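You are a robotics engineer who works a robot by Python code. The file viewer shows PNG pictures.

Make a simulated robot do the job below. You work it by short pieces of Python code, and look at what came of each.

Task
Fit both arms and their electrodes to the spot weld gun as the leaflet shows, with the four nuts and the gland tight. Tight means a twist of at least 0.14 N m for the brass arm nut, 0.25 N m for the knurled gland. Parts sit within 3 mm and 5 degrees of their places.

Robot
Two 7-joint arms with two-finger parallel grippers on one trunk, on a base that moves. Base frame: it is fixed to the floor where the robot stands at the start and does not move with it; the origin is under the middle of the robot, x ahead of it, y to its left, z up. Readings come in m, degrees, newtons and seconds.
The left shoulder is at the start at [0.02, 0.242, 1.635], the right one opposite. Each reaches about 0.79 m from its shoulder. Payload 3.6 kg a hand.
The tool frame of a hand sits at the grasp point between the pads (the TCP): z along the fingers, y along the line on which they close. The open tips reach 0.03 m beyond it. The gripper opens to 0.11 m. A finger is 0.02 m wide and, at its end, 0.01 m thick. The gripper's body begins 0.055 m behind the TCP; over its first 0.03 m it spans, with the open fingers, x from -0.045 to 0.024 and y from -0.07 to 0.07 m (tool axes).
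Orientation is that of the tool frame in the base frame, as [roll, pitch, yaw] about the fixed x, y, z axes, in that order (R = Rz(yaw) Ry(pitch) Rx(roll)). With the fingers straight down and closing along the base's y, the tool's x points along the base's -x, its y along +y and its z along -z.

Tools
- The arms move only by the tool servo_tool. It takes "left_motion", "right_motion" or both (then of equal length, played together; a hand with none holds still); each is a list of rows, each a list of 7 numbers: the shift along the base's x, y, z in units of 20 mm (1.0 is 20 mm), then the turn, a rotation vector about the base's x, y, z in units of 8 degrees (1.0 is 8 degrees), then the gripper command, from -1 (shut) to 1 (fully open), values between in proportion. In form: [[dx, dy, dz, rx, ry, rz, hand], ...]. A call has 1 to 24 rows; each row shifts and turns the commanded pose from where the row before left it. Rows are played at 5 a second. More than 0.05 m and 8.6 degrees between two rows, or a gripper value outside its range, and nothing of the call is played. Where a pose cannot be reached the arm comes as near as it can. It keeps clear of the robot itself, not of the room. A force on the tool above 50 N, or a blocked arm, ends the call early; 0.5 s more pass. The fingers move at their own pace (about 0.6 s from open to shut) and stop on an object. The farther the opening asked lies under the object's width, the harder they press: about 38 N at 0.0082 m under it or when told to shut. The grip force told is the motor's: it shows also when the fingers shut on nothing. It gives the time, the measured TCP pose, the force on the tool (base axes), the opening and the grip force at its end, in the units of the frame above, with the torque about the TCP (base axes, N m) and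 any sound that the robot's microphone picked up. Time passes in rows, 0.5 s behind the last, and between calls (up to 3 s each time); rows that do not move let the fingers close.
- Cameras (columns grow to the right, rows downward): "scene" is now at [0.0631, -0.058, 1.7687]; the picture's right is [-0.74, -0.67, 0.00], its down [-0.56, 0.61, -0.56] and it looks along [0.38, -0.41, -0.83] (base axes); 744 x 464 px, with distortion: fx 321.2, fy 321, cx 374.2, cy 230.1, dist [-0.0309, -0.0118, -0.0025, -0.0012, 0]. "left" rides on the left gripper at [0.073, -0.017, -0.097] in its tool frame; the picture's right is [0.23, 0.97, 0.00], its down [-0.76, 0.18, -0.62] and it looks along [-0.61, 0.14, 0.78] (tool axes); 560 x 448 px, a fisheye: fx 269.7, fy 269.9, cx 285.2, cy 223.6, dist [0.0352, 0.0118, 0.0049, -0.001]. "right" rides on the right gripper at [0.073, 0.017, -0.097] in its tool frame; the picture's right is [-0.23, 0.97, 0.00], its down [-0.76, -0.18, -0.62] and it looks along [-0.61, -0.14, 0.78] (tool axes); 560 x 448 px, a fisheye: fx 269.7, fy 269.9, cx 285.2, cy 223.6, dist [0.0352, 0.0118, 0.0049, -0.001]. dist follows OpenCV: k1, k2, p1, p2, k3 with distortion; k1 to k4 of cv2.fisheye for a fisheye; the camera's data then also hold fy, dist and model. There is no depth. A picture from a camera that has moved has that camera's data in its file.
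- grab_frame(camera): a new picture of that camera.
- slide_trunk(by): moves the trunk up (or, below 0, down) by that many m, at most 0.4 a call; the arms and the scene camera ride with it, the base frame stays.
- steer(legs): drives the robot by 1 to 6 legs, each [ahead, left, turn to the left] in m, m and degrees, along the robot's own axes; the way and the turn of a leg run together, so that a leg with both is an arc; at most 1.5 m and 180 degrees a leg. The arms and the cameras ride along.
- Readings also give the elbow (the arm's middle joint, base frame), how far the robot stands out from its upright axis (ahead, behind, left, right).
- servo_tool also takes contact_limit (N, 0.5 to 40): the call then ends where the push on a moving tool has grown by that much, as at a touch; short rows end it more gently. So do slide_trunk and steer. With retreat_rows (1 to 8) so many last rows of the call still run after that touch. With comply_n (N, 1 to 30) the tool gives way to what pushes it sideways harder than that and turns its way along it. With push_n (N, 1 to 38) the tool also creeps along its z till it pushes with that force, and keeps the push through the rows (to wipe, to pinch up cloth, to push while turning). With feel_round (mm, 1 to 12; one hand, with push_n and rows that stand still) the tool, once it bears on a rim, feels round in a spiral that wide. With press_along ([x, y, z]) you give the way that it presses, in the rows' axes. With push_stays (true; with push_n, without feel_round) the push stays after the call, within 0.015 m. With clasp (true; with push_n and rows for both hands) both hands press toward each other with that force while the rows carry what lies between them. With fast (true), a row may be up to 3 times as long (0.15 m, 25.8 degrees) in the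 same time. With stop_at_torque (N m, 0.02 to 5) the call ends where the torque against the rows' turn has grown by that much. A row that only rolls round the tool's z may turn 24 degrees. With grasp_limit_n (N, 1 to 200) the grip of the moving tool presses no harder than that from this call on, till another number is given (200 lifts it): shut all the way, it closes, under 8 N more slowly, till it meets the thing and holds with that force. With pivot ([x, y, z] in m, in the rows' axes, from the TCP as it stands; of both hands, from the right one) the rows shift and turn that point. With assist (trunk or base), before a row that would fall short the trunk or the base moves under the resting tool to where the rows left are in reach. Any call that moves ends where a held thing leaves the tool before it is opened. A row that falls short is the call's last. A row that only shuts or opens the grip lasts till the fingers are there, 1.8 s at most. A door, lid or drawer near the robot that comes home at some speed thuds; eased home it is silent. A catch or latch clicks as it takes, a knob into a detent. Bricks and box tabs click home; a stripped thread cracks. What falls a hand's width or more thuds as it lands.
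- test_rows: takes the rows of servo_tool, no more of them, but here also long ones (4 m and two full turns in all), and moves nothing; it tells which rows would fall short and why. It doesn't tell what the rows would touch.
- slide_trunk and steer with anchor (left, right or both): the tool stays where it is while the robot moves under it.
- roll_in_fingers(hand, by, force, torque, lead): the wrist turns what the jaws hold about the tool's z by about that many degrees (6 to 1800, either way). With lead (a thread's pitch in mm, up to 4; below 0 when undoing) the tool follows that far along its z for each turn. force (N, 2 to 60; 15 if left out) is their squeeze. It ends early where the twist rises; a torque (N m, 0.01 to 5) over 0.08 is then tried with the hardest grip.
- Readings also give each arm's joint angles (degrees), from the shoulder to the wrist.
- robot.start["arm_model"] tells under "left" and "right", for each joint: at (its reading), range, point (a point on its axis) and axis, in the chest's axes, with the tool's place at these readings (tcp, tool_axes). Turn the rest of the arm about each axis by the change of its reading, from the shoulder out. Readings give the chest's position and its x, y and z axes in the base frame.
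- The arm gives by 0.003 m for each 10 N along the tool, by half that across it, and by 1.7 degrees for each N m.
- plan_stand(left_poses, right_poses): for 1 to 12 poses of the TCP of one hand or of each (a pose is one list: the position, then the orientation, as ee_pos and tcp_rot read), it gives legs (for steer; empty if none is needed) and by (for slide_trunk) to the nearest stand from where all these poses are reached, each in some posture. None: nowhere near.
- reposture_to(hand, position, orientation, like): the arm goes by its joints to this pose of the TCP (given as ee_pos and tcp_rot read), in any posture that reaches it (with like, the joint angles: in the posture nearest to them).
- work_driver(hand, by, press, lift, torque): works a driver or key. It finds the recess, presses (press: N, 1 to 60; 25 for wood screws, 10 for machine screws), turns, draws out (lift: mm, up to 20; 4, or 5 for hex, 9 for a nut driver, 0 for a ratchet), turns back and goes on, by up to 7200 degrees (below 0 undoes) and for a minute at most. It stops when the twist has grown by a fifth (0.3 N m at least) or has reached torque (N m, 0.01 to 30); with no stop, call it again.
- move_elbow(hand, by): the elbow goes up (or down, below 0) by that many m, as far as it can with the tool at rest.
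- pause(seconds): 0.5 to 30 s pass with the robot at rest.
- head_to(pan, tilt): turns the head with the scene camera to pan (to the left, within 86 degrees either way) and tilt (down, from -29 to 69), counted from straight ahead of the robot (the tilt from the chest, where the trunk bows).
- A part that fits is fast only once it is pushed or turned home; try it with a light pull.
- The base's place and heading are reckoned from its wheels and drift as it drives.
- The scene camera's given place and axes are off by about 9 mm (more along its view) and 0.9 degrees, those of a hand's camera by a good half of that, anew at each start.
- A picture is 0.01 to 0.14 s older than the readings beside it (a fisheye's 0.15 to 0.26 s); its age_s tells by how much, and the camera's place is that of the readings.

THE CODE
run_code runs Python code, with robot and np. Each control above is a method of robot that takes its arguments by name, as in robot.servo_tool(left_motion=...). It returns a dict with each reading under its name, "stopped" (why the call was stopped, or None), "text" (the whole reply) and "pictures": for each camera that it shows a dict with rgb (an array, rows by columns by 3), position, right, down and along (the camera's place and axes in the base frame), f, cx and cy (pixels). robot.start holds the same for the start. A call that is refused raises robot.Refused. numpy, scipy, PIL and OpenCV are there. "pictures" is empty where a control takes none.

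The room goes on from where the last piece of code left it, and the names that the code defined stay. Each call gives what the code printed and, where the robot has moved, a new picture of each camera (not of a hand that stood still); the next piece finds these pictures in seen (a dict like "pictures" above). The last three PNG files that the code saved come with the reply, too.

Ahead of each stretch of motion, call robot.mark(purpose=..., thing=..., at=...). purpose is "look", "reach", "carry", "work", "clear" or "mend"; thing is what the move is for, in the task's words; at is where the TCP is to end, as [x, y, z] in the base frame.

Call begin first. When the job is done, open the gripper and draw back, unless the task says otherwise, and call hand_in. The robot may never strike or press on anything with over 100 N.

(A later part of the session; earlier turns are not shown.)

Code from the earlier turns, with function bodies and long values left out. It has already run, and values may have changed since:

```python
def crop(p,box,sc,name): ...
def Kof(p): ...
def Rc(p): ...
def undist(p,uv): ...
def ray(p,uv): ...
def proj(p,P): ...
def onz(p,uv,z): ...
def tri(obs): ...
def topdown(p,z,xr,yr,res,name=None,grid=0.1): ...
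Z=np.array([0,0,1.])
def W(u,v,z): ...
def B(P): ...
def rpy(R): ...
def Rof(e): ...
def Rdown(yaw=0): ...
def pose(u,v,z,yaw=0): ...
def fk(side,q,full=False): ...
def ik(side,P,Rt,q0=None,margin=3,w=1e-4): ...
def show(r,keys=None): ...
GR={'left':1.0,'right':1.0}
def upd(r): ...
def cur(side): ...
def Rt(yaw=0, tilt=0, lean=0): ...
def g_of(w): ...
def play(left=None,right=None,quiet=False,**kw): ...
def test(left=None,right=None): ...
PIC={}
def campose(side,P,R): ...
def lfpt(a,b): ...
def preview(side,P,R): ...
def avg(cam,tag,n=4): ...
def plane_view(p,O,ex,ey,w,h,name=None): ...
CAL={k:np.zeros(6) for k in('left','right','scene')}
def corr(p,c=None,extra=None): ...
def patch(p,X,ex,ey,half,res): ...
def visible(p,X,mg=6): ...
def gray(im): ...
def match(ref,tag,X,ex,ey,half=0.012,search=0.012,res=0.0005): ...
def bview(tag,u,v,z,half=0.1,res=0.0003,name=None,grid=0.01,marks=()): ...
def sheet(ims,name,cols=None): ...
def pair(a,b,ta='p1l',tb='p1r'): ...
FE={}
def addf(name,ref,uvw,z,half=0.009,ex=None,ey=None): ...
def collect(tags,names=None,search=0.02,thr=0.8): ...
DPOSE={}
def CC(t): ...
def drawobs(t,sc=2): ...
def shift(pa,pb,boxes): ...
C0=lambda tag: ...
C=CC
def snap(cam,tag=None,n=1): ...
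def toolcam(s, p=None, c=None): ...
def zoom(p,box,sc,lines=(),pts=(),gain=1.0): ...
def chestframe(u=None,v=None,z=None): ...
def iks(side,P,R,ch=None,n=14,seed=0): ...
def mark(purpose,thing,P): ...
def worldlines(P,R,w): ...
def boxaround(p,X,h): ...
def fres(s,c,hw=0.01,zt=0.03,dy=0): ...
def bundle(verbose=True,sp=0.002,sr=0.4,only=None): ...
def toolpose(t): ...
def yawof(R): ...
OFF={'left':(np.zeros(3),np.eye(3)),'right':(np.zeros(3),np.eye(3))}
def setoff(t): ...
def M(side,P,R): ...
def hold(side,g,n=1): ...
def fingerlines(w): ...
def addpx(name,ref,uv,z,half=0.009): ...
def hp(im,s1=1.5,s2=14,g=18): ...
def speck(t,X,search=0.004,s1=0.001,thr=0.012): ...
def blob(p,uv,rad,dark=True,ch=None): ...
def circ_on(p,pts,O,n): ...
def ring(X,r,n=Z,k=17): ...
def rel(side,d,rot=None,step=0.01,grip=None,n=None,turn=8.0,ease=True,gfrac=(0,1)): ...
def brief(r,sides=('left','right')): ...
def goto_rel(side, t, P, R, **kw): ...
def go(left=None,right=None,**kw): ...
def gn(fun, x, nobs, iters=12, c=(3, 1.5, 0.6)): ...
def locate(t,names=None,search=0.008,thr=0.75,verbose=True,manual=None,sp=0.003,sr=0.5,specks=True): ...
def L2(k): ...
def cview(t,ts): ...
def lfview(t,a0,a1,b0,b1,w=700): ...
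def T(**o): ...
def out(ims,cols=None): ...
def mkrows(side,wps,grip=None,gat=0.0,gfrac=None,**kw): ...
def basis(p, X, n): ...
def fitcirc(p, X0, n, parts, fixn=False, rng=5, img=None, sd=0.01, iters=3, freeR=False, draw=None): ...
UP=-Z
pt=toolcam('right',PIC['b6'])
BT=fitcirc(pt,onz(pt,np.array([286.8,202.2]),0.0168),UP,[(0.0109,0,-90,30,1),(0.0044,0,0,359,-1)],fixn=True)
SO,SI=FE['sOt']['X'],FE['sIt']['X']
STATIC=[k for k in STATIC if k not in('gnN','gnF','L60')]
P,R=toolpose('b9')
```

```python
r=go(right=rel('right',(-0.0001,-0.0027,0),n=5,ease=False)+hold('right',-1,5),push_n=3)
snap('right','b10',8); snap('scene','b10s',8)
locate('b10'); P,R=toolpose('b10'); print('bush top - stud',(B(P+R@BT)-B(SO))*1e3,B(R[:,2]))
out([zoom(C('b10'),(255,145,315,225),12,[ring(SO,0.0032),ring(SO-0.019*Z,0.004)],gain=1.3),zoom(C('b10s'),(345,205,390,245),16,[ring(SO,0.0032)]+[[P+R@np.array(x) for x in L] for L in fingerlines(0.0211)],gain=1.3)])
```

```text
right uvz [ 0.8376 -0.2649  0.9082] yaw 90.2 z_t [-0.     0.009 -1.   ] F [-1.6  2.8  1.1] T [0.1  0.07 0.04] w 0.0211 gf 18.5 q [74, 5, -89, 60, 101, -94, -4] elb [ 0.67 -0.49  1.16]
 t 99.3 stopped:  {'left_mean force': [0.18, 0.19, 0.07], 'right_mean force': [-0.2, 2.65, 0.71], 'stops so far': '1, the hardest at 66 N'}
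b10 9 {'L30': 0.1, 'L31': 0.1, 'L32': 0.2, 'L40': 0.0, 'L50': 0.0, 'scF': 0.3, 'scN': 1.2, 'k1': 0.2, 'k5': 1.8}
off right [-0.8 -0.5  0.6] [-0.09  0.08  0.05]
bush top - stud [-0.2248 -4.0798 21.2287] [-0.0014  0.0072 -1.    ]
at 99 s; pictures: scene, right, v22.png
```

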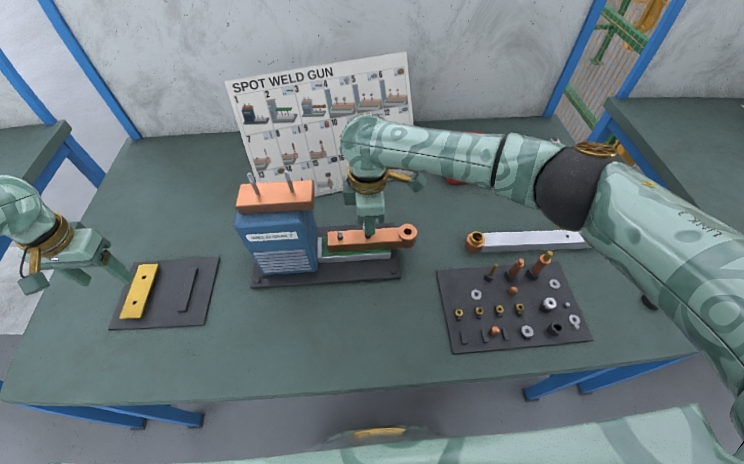

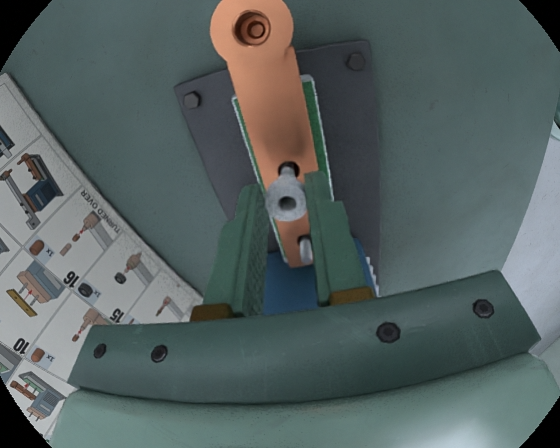

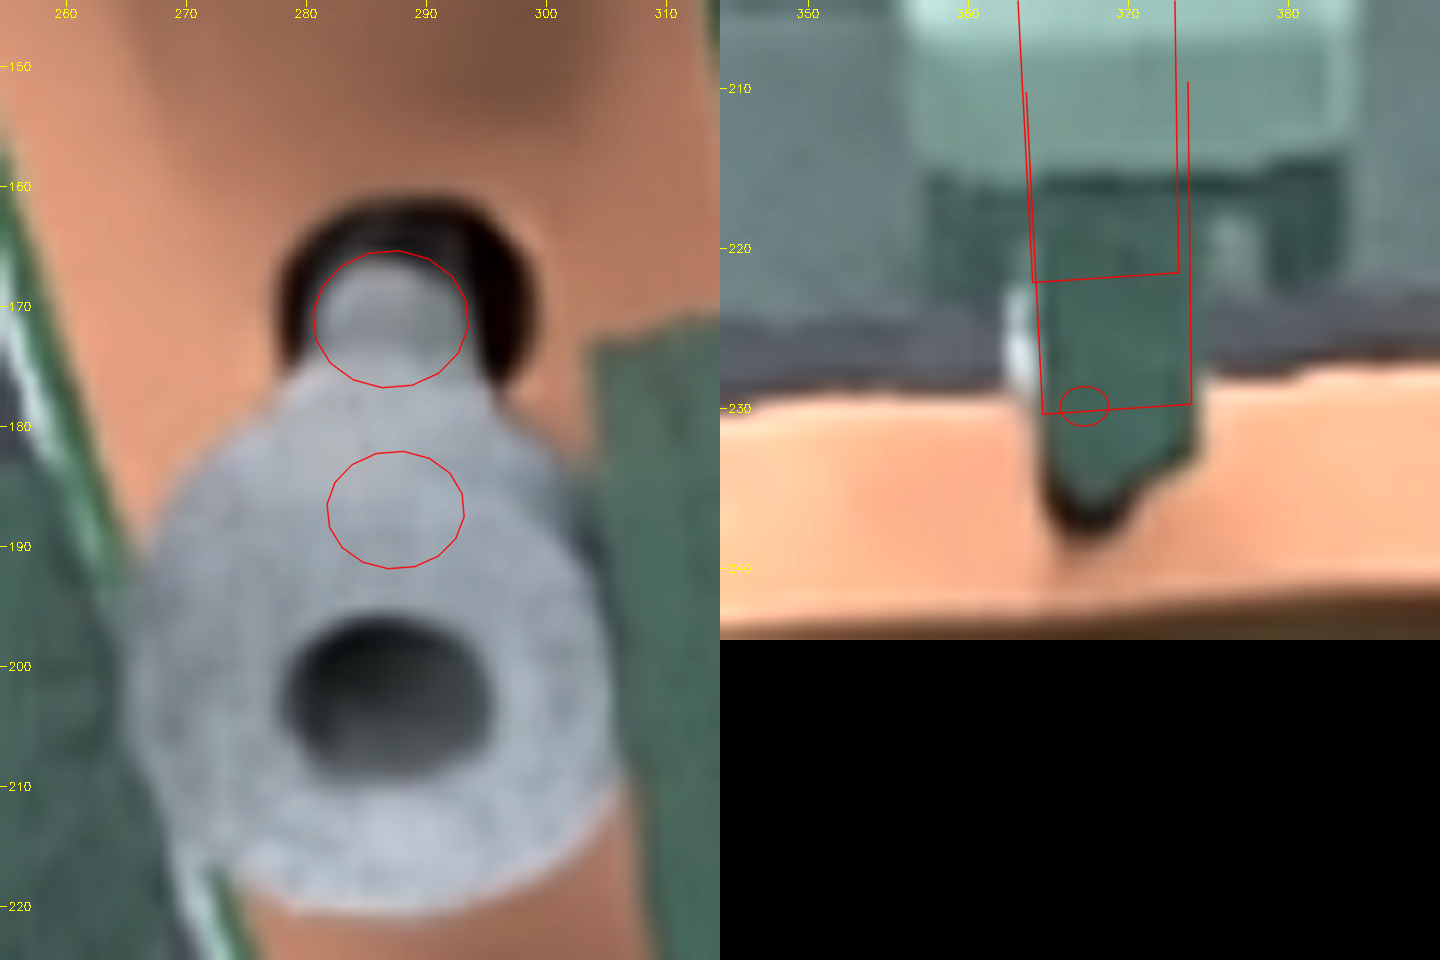

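```python
r=go(right=rel('right',(0.0,0.0006,-0.004),n=2)+rel('right',(0,0,-0.028),step=0.004,ease=False),contact_limit=6)
snap('right','b11',8); snap('scene','b11s',8)
locate('b11'); P,R=toolpose('b11'); print('bush top - stud',(B(P+R@BT)-B(SO))*1e3,B(R[:,2]))
out([zoom(C('b11'),(255,155,315,235),12,[ring(SO,0.0032),ring(SO-0.019*Z,0.004)],gain=1.3),zoom(C('b11s'),(345,205,390,245),16,[ring(SO,0.0032)],gain=1.3)])
```

```text
right uvz [ 0.8385 -0.2662  0.8933] yaw 90.2 z_t [-0.     0.009 -1.   ] F [-1.5  2.7  1.4] T [0.1  0.04 0.01] w 0.0211 gf 18.4 q [73, 4, -89, 58, 99, -92, -6] elb [ 0.66 -0.49  1.15]
 t 101.2 stopped: stopped in row 7 (right hand): the force on the tool changed by as much as was asked; the  {'stops so far': '1, the hardest at 66 N'}
b11 8 {'L30': 0.2, 'L31': 0.1, 'L40': 0.3, 'L50': 0.6, 'scF': 0.6, 'scN': 0.4, 'k1': 0.1, 'k5': 0.1}
off right [-2.6  1.1 -0.3] [-0.39 -0.04 -0.02]
bush top - stud [-1.1008 -3.9186  5.3967] [ 0.0006  0.0019 -1.    ]
at 101 s; pictures: scene, right, v23.png
```

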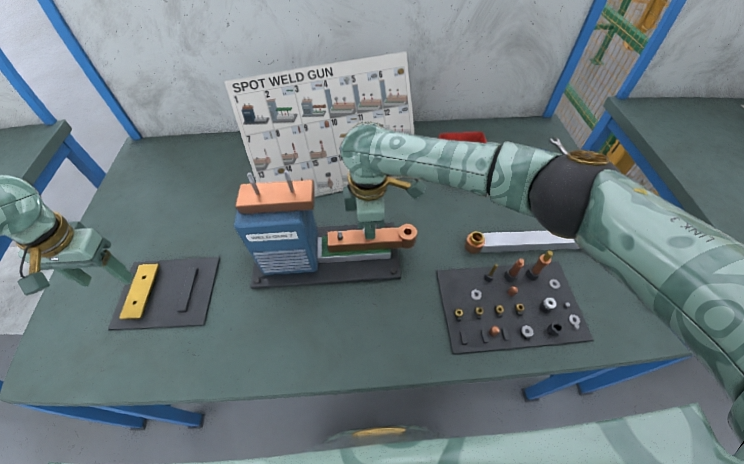

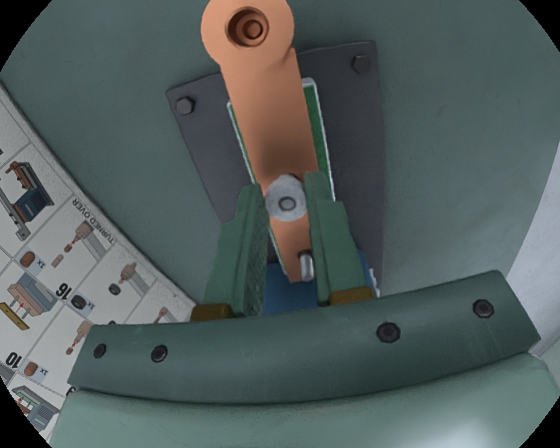

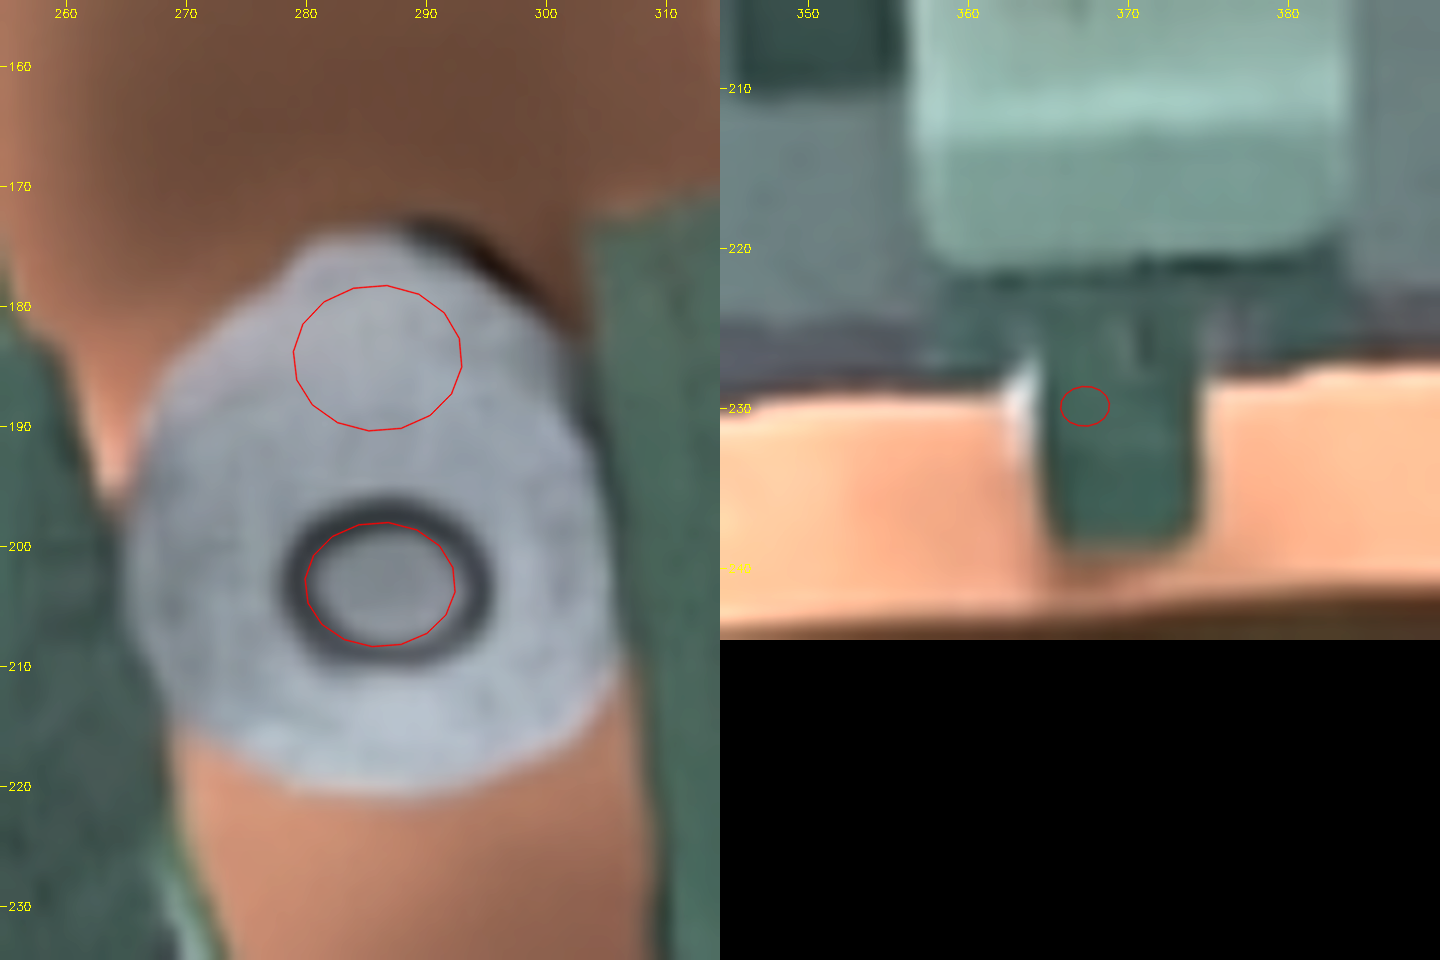

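```python
r=go(right=rel('right',(-0.001,0.0008,0),n=4,ease=False)+hold('right',-1,8),push_n=8)
snap('right','b12',8); snap('scene','b12s',8)
locate('b12'); P,R=toolpose('b12'); print('tcp - stud',(B(P)-B(SO))*1e3,B(R[:,2]))
out([zoom(C('b12'),(255,155,315,235),12,[ring(SO,0.0032)],gain=1.3),zoom(C('b12s'),(325,215,390,255),14,gain=1.3)])
```

```text
right uvz [ 0.8383 -0.2661  0.8932] yaw 90.1 z_t [ 0.003  0.007 -1.   ] F [0.2 1.5 8. ] T [ 0.08 -0.01  0.01] w 0.0211 gf 18.9 q [72, 4, -89, 58, 99, -92, -6] elb [ 0.66 -0.49  1.15]
 t 103.7 stopped:  {'left_mean force': [0.24, 0.02, -0.01], 'right_mean force': [0.51, 1.79, 7.68], 'stops so far': '1, the hardest at 66 N'}
b12 8 {'L30': 0.3, 'L31': 0.1, 'L40': 0.3, 'L50': 0.3, 'scF': 0.8, 'scN': 0.4, 'k1': 0.2, 'k5': 0.3}
off right [-2.7  1.3 -0.2] [-0.45 -0.14  0.01]
tcp - stud [-0.8739 -3.5357 22.1611] [ 0.0059 -0.0009 -1.    ]
at 104 s; pictures: scene, v24.png
```

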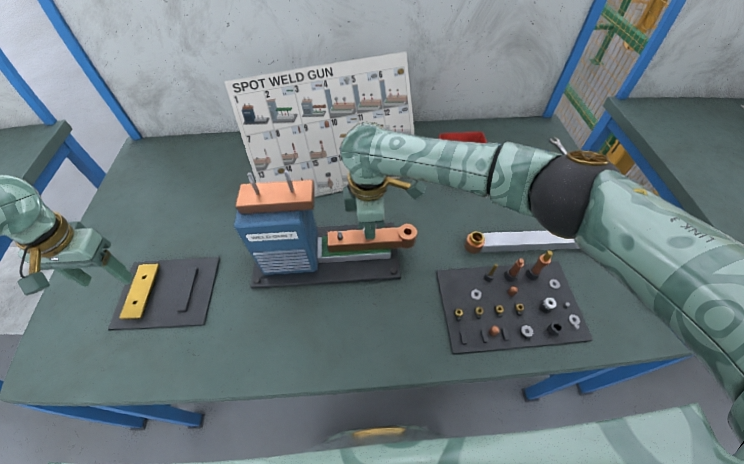

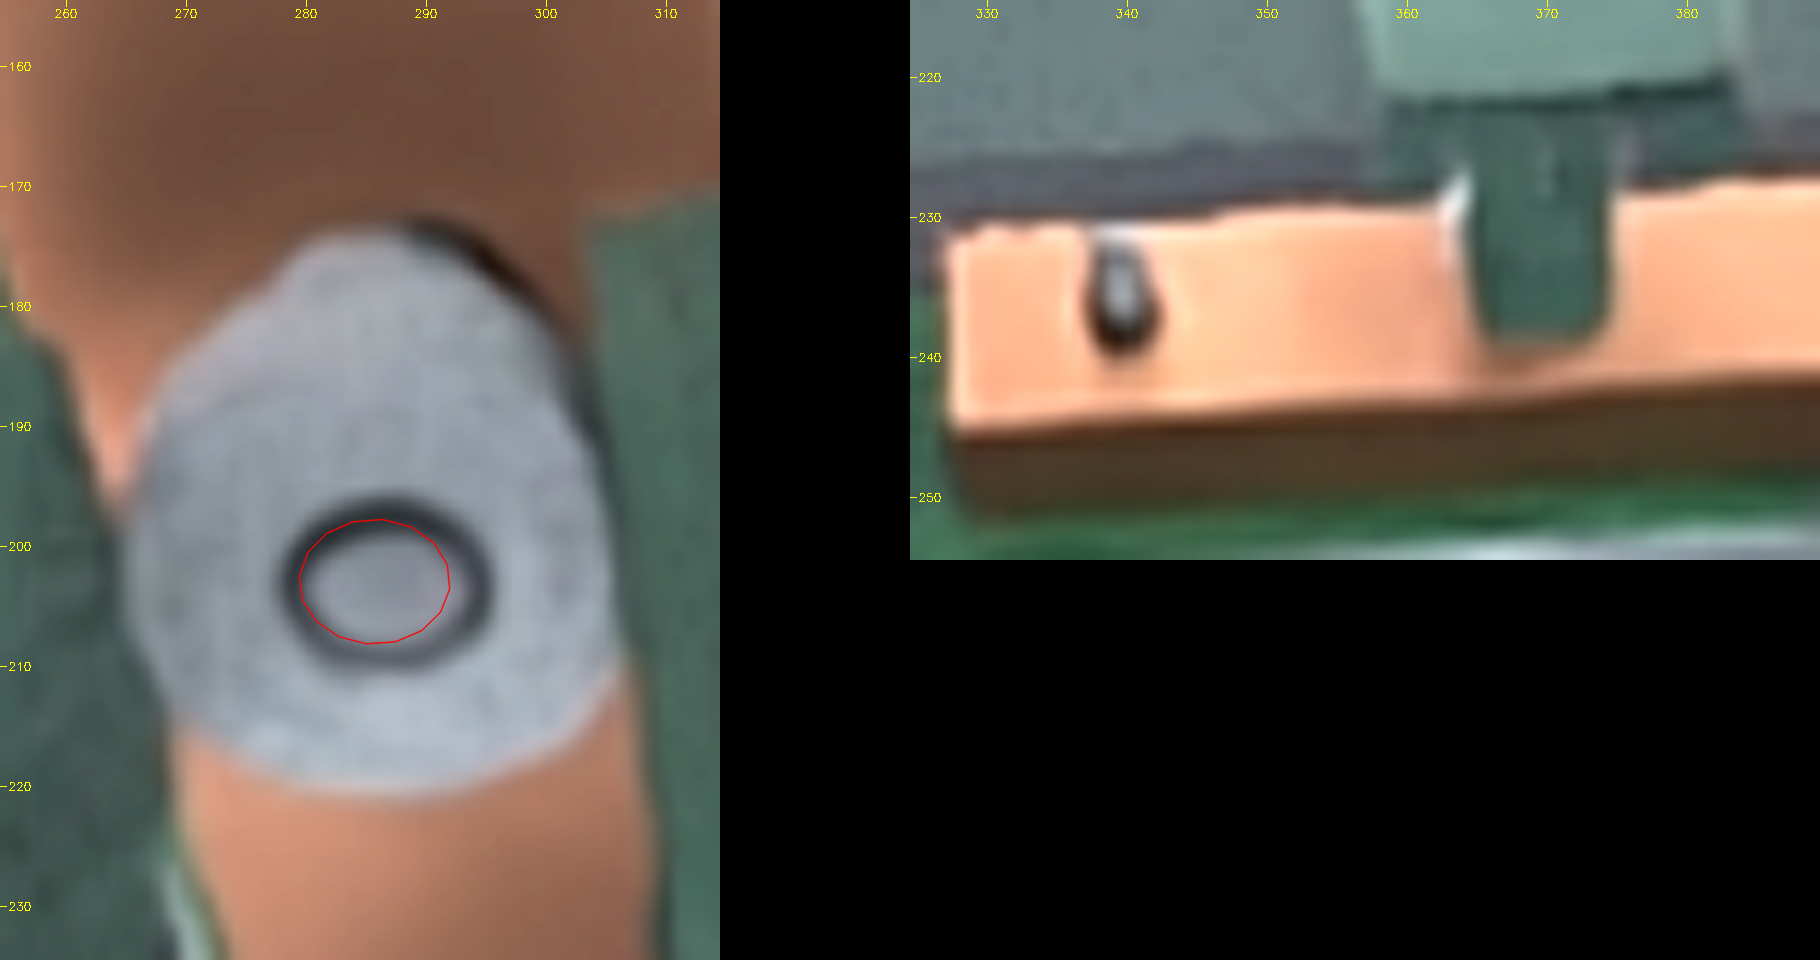

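```python
r=go(right=rel('right',(-0.0015,-0.0002,0),n=5,ease=False)+hold('right',-1,7),push_n=5)
snap('right','b13',8); snap('scene','b13s',8)
locate('b13'); P,R=toolpose('b13'); print('tcp - stud',(B(P)-B(SO))*1e3,B(R[:,2]))
out([zoom(C('b13'),(255,155,315,235),12,[ring(SO,0.0032)],gain=1.3),zoom(C('b13s'),(325,215,390,255),14,gain=1.3)])
```

```text
right uvz [ 0.8376 -0.265   0.8938] yaw 90.0 z_t [ 0.009  0.005 -1.   ] F [5.4 2.4 5. ] T [ 0.11 -0.21 -0.01] w 0.0211 gf 18.3 q [73, 4, -90, 59, 99, -92, -5] elb [ 0.66 -0.49  1.15]
 t 106.3 stopped:  {'left_mean force': [-0.14, 0.01, -0.06], 'right_mean force': [5.55, 0.69, 4.78], 'stops so far': '1, the hardest at 66 N'}
b13 8 {'L30': 0.3, 'L31': 0.2, 'L40': 0.3, 'L50': 0.3, 'scF': 0.6, 'scN': 0.2, 'k1': 0.2, 'k5': 2.8}
off right [-2.6  0.3 -0.5] [-0.62 -0.07 -0.02]
tcp - stud [-1.4869 -3.463  22.4686] [ 0.0099 -0.0056 -0.9999]
at 106 s; pictures: scene, v25.png
```

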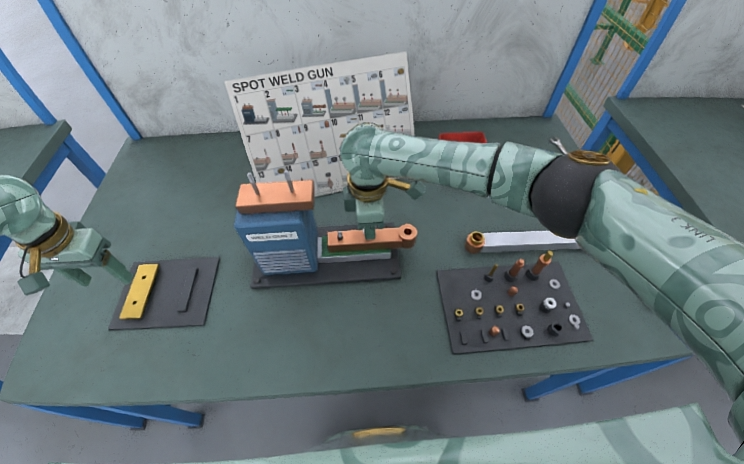

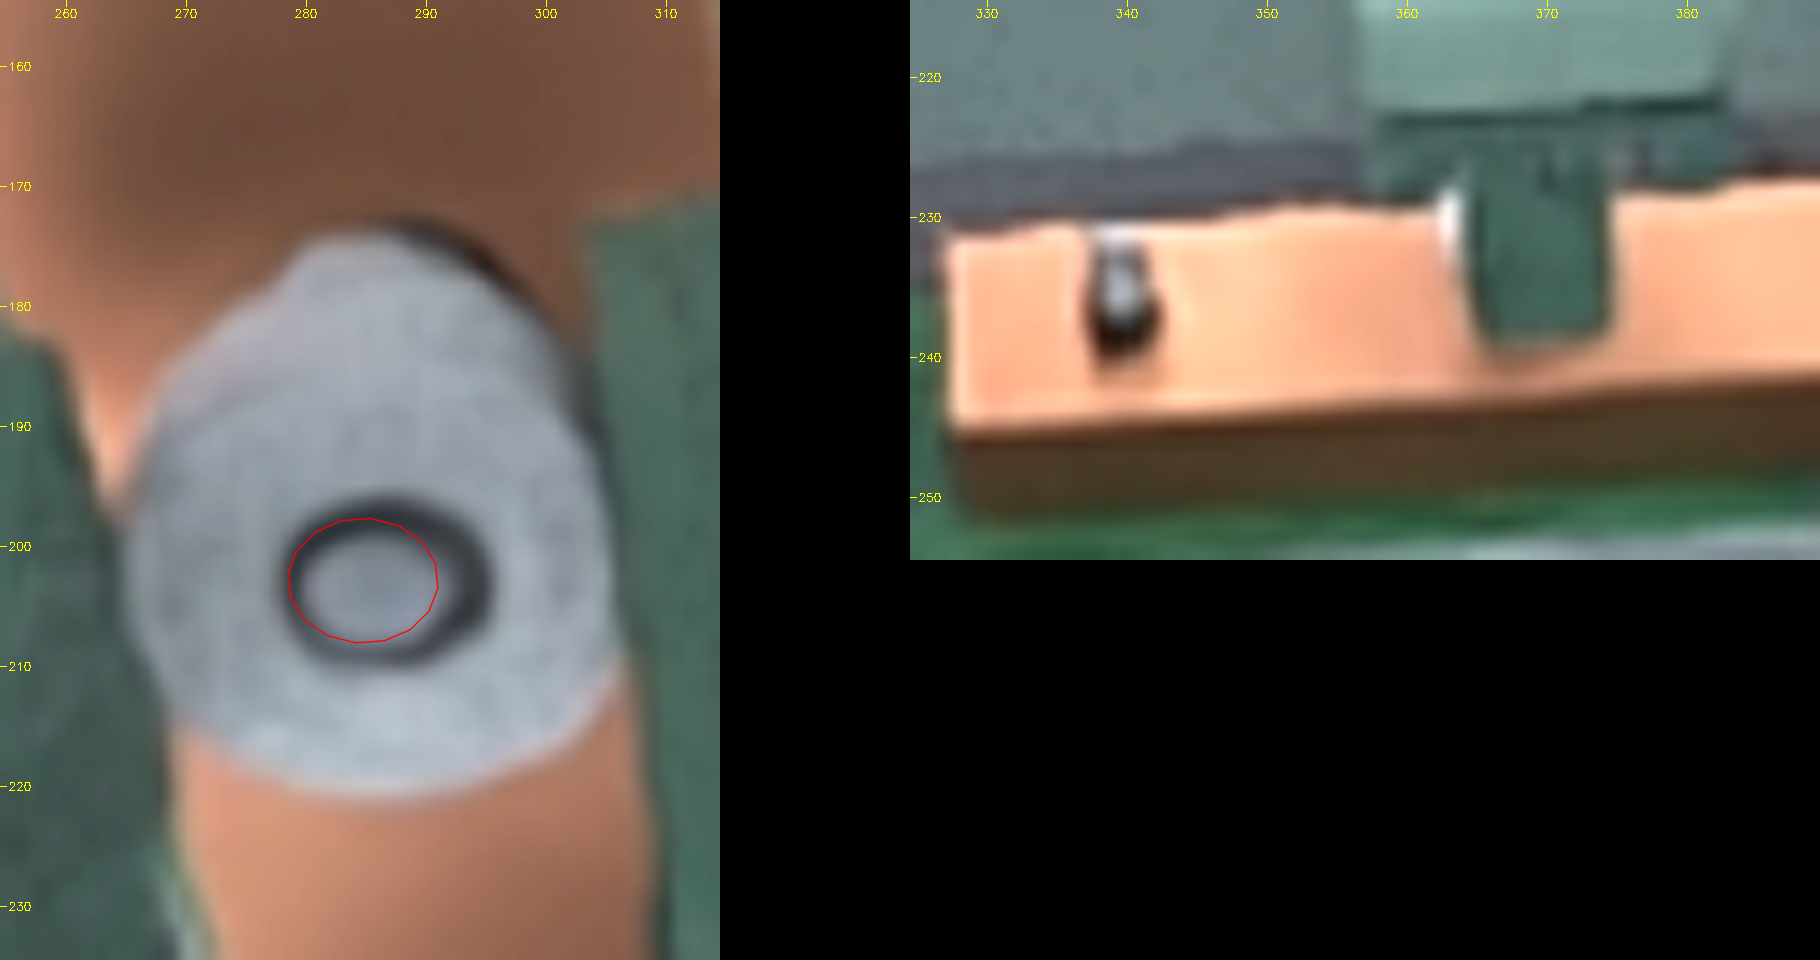

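```python
mark('mend','lower copper arm',W(0.8375,-0.266,0.868))
a=rel('right',(0.0012,0,0),n=1); 
a+=hold('right',g_of(0.05),3); GR['right']=g_of(0.05); a+=rel('right',(0.0006,0,-0.025),rot=(0,0,-0.3),step=0.01)
r=go(right=a); snap('right','b14',6)
locate('b14'); P,R=toolpose('b14'); print('tcp - stud',(B(P)-B(SO))*1e3,B(R[:,2]),yawof(R))
out([zoom(C('b14'),(230,150,350,310),6,[ring(SO,0.0032),[P+R@np.array([x,0,P[2]-0.852]) for x in(0.05,-0.08)]],gain=1.3)])
```

```text
right uvz [ 0.8355 -0.2656  0.8676] yaw 90.0 z_t [ 0.     0.003 -1.   ] F [-0.   0.3  0.5] T [ 0.02  0.02 -0.02] w 0.0502 gf 0.0 q [70, 2, -90, 54, 96, -89, -9] elb [ 0.65 -0.47  1.14]
 t 109.0 stopped:  {'stops so far': '1, the hardest at 66 N'}
b14 7 {'L30': 0.2, 'L31': 0.2, 'L40': 0.2, 'scF': 0.3, 'scN': 1.0, 'k1': 0.2, 'k5': 2.7}
off right [-1.3  0.3 -2. ] [-0.44 -0.05 -0.06]
tcp - stud [-2.2336 -4.0597 -5.1905] [ 0.0009 -0.0043 -1.    ] 89.93839152630065
at 109 s; pictures: scene, right, v26.png
```

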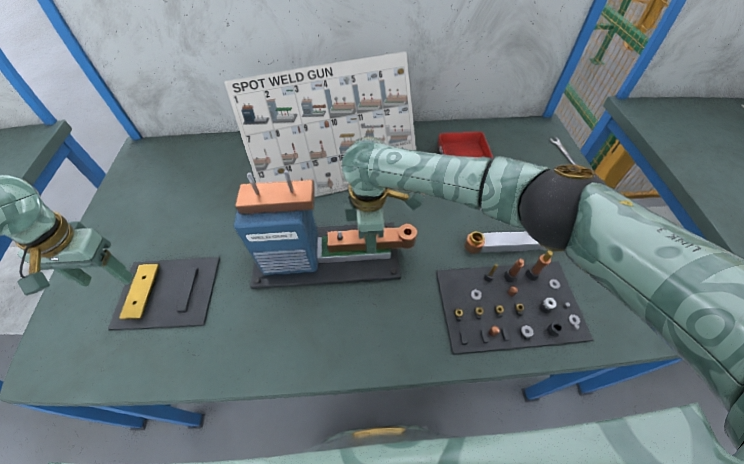

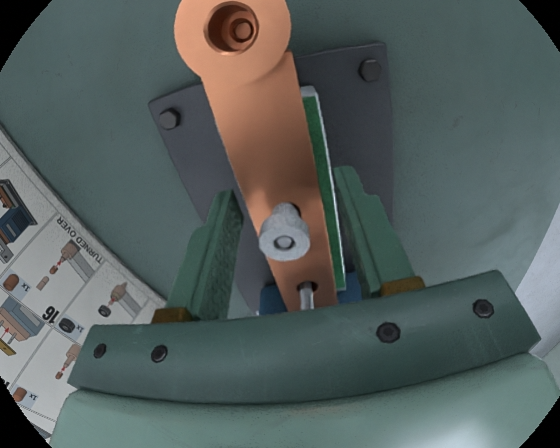

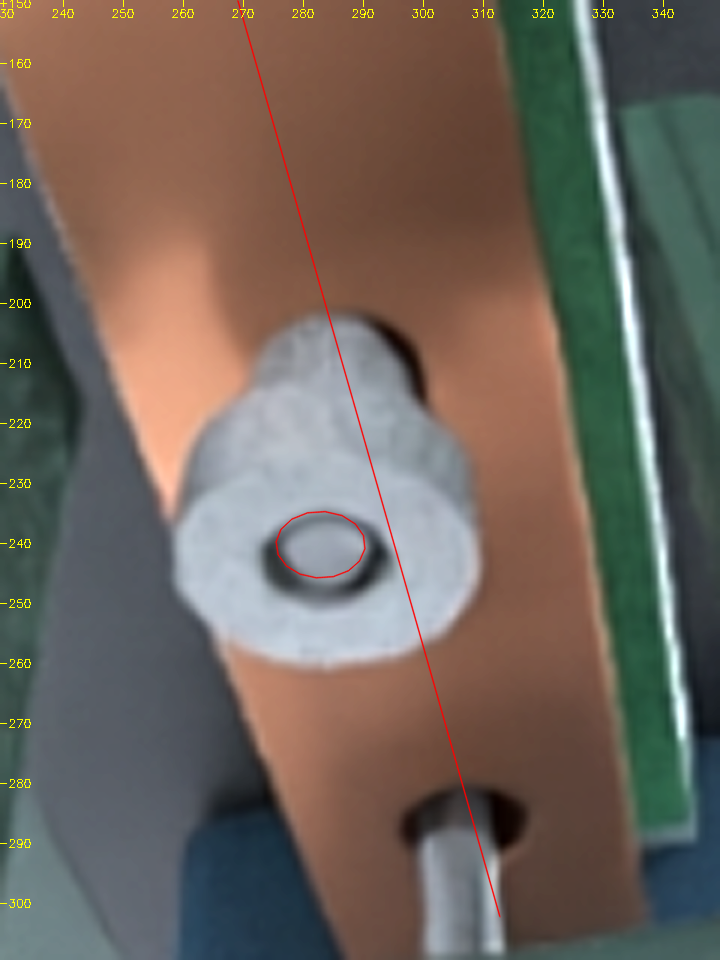

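```python
a=rel('right',(0.0011,0,0),n=1)+hold('right',-1,1); r=go(right=a,grasp_limit_n=15)
r=go(right=hold('right',-1,2)+rel('right',(0.0015,0,0),n=6,ease=False)+hold('right',-1,2))
snap('right','b15',6); snap('scene','b15s',6)
locate('b15'); P,R=toolpose('b15'); print('tcp - stud',(B(P)-B(SO))*1e3,B(R[:,2]),yawof(R))
out([zoom(C('b15'),(230,170,350,315),6,[ring(SO,0.0032)],gain=1.3),zoom(C('b15s'),(325,215,390,255),14,gain=1.3)])
```

```text
right uvz [ 0.8359 -0.2657  0.8685] yaw 89.6 z_t [-0.002  0.005 -1.   ] F [0.2 0.6 0.3] T [ 0.02 -0.03 -0.03] w 0.036 gf 16.1 q [70, 2, -90, 54, 96, -90, -9] elb [ 0.66 -0.47  1.14]
 t 110.3 stopped:  {'stops so far': '1, the hardest at 66 N'}
right uvz [ 0.8361 -0.2658  0.8685] yaw 89.6 z_t [-0.003  0.005 -1.   ] F [-4.1  2.   3.2] T [0.02 0.04 0.  ] w 0.036 gf 16.4 q [70, 2, -90, 54, 97, -90, -9] elb [ 0.66 -0.47  1.14]
 t 112.4 stopped:  {'left_mean force': [-0.21, 0.15, -0.18], 'right_mean force': [-2.88, 2.65, 4.02], 'stops so far': '1, the hardest at 66 N'}
b15 7 {'L30': 0.1, 'L31': 0.2, 'L40': 0.2, 'scF': 0.5, 'scN': 0.9, 'k1': 0.0, 'k5': 0.2}
off right [-1.   0.2 -1.3] [-0.46 -0.09  0.05]
tcp - stud [-1.3701 -4.2548 -3.6211] [-0.0018 -0.0027 -1.    ] 89.65282585541185
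at 112 s; pictures: scene, right, v27.png
```

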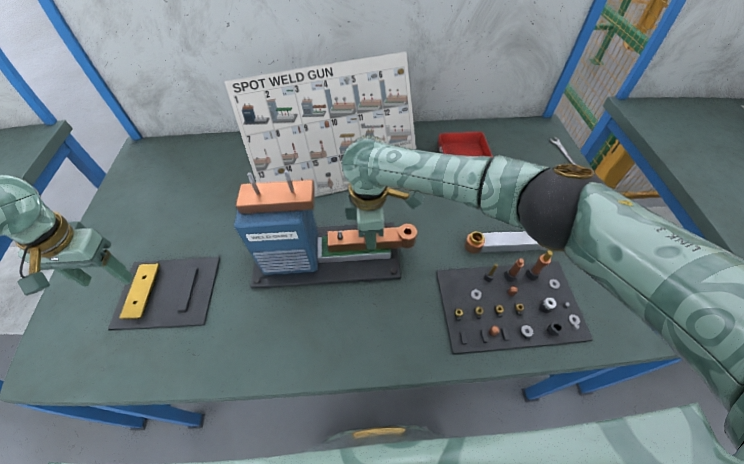

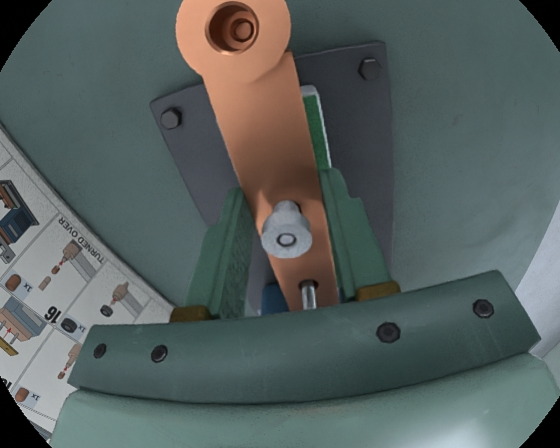

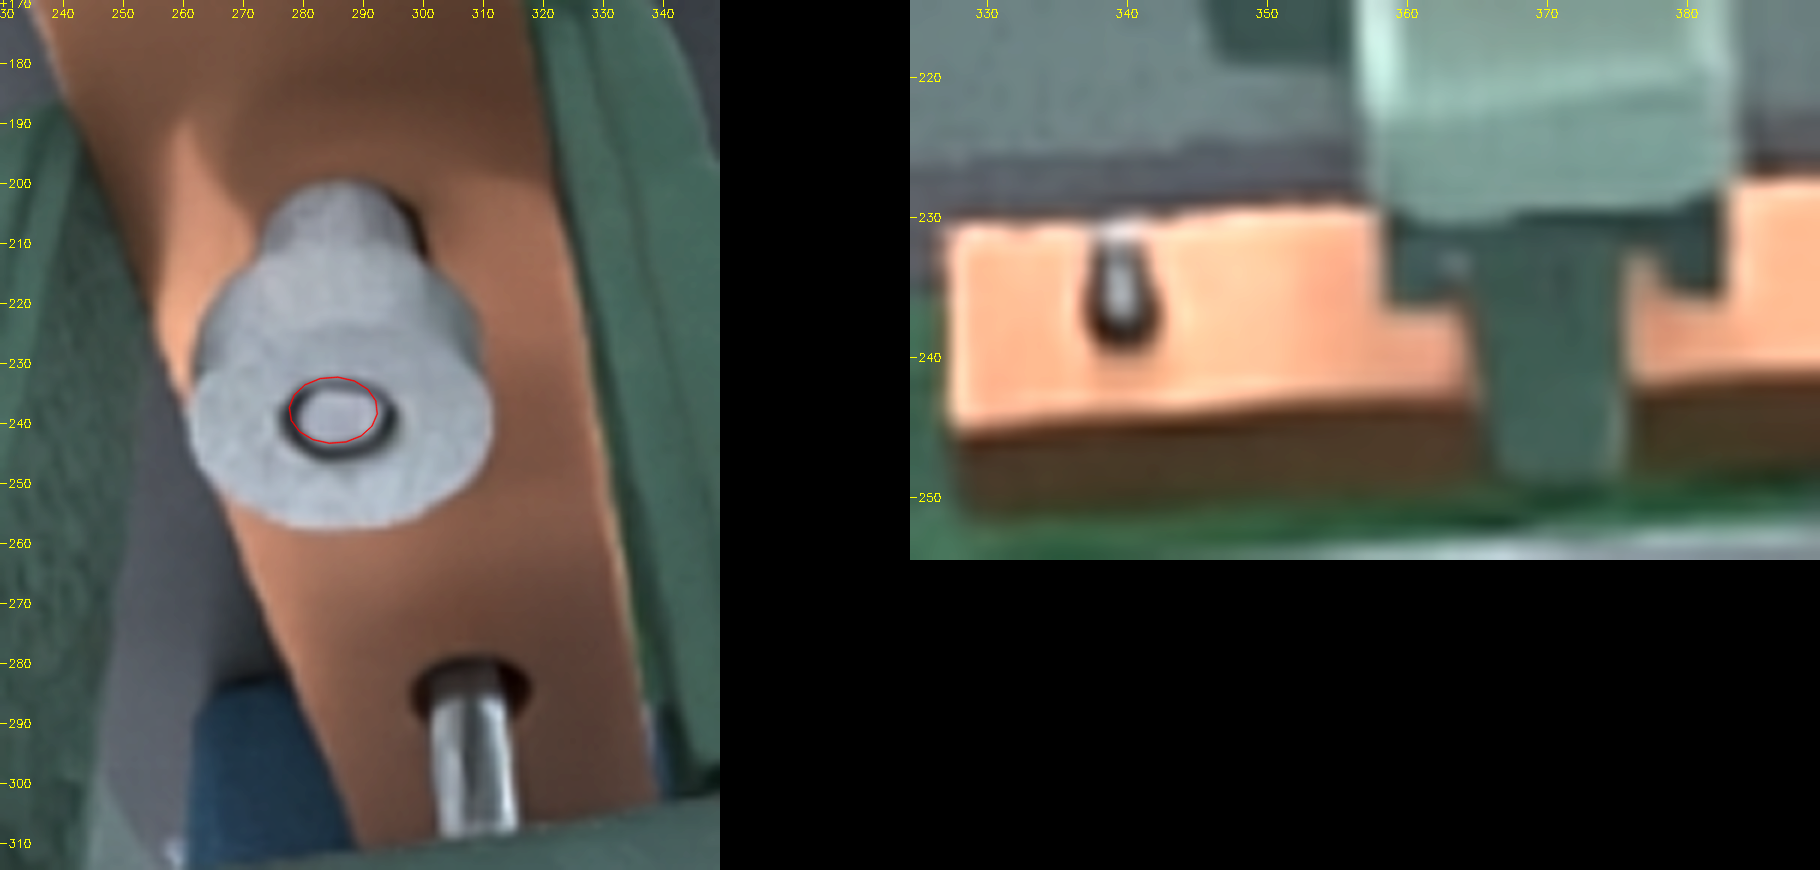

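```python
r=go(right=rel('right',(0.0006,0,0.0015),n=6,ease=False)+hold('right',-1,3))
snap('right','b16',6); snap('scene','b16s',6)
out([zoom(PIC['b16'],(250,185,330,315),7,gain=1.3),zoom(C('b16s'),(325,215,390,255),14,gain=1.3)])
```

```text
right uvz [ 0.838  -0.2658  0.8669] yaw 89.6 z_t [-0.003  0.005 -1.   ] F [-4.5  0.5  0.1] T [0.02 0.02 0.  ] w 0.036 gf 16.2 q [70, 2, -89, 53, 97, -90, -9] elb [ 0.66 -0.48  1.14]
 t 114.3 stopped:  {'left_mean force': [-0.34, 0.11, -0.07], 'right_mean force': [-4.3, 1.86, -0.3], 'stops so far': '1, the hardest at 66 N'}
at 114 s; pictures: scene, v28.png
```

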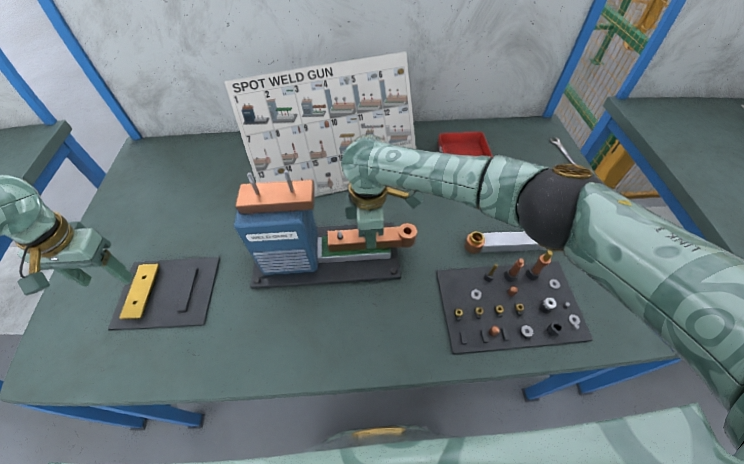

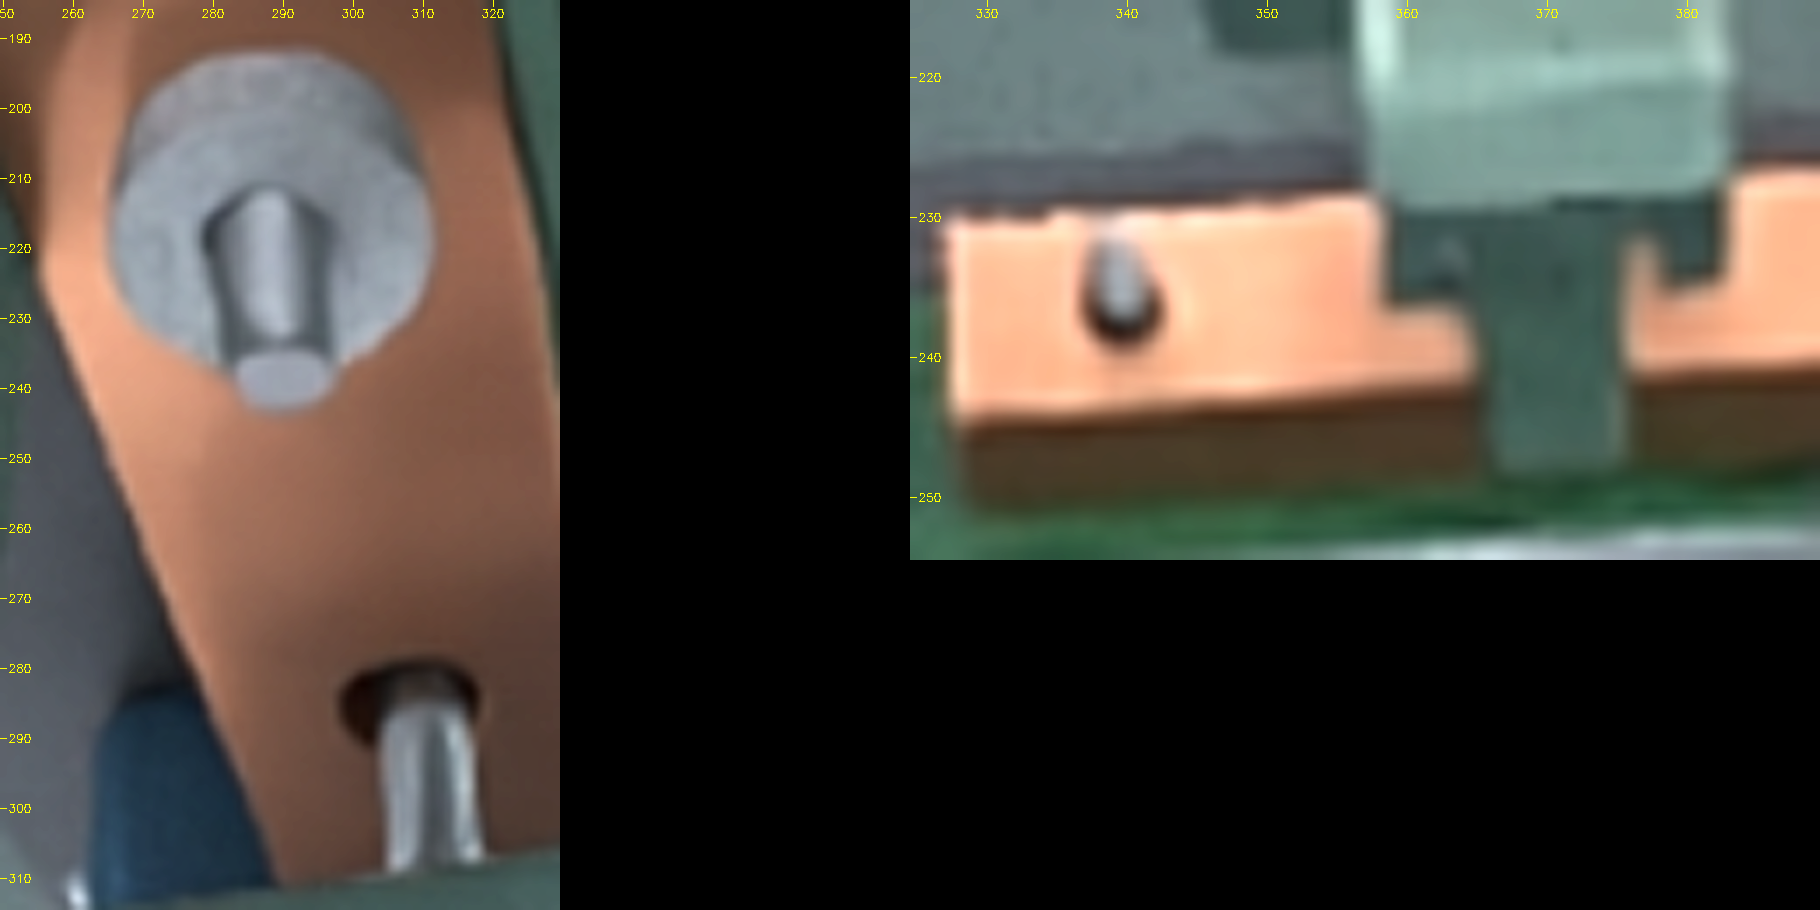

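```python
def holeA(t,box=(285,270,335,312)):
    out([zoom(PIC[t],box,14,gain=1.8),zoom(C(t+'s'),(328,225,352,247),24,gain=1.3)])
r=go(right=rel('right',(-0.0014,0,0.0005),rot=(0,0,0.7),n=5,ease=False)+hold('right',-1,3))
snap('right','b17',6); snap('scene','b17s',10); holeA('b17')
```

```text
right uvz [ 0.8377 -0.2657  0.8669] yaw 90.4 z_t [-0.     0.003 -1.   ] F [ 2.7 -0.1 -1.4] T [-0.    0.04 -0.03] w 0.036 gf 16.7 q [70, 2, -89, 54, 96, -90, -10] elb [ 0.65 -0.47  1.14]
 t 116.0 stopped:  {'left_mean force': [-0.18, 0.13, -0.25], 'right_mean force': [1.52, -0.14, -1.45], 'stops so far': '1, the hardest at 66 N'}
at 116 s; pictures: scene, v29.png
```

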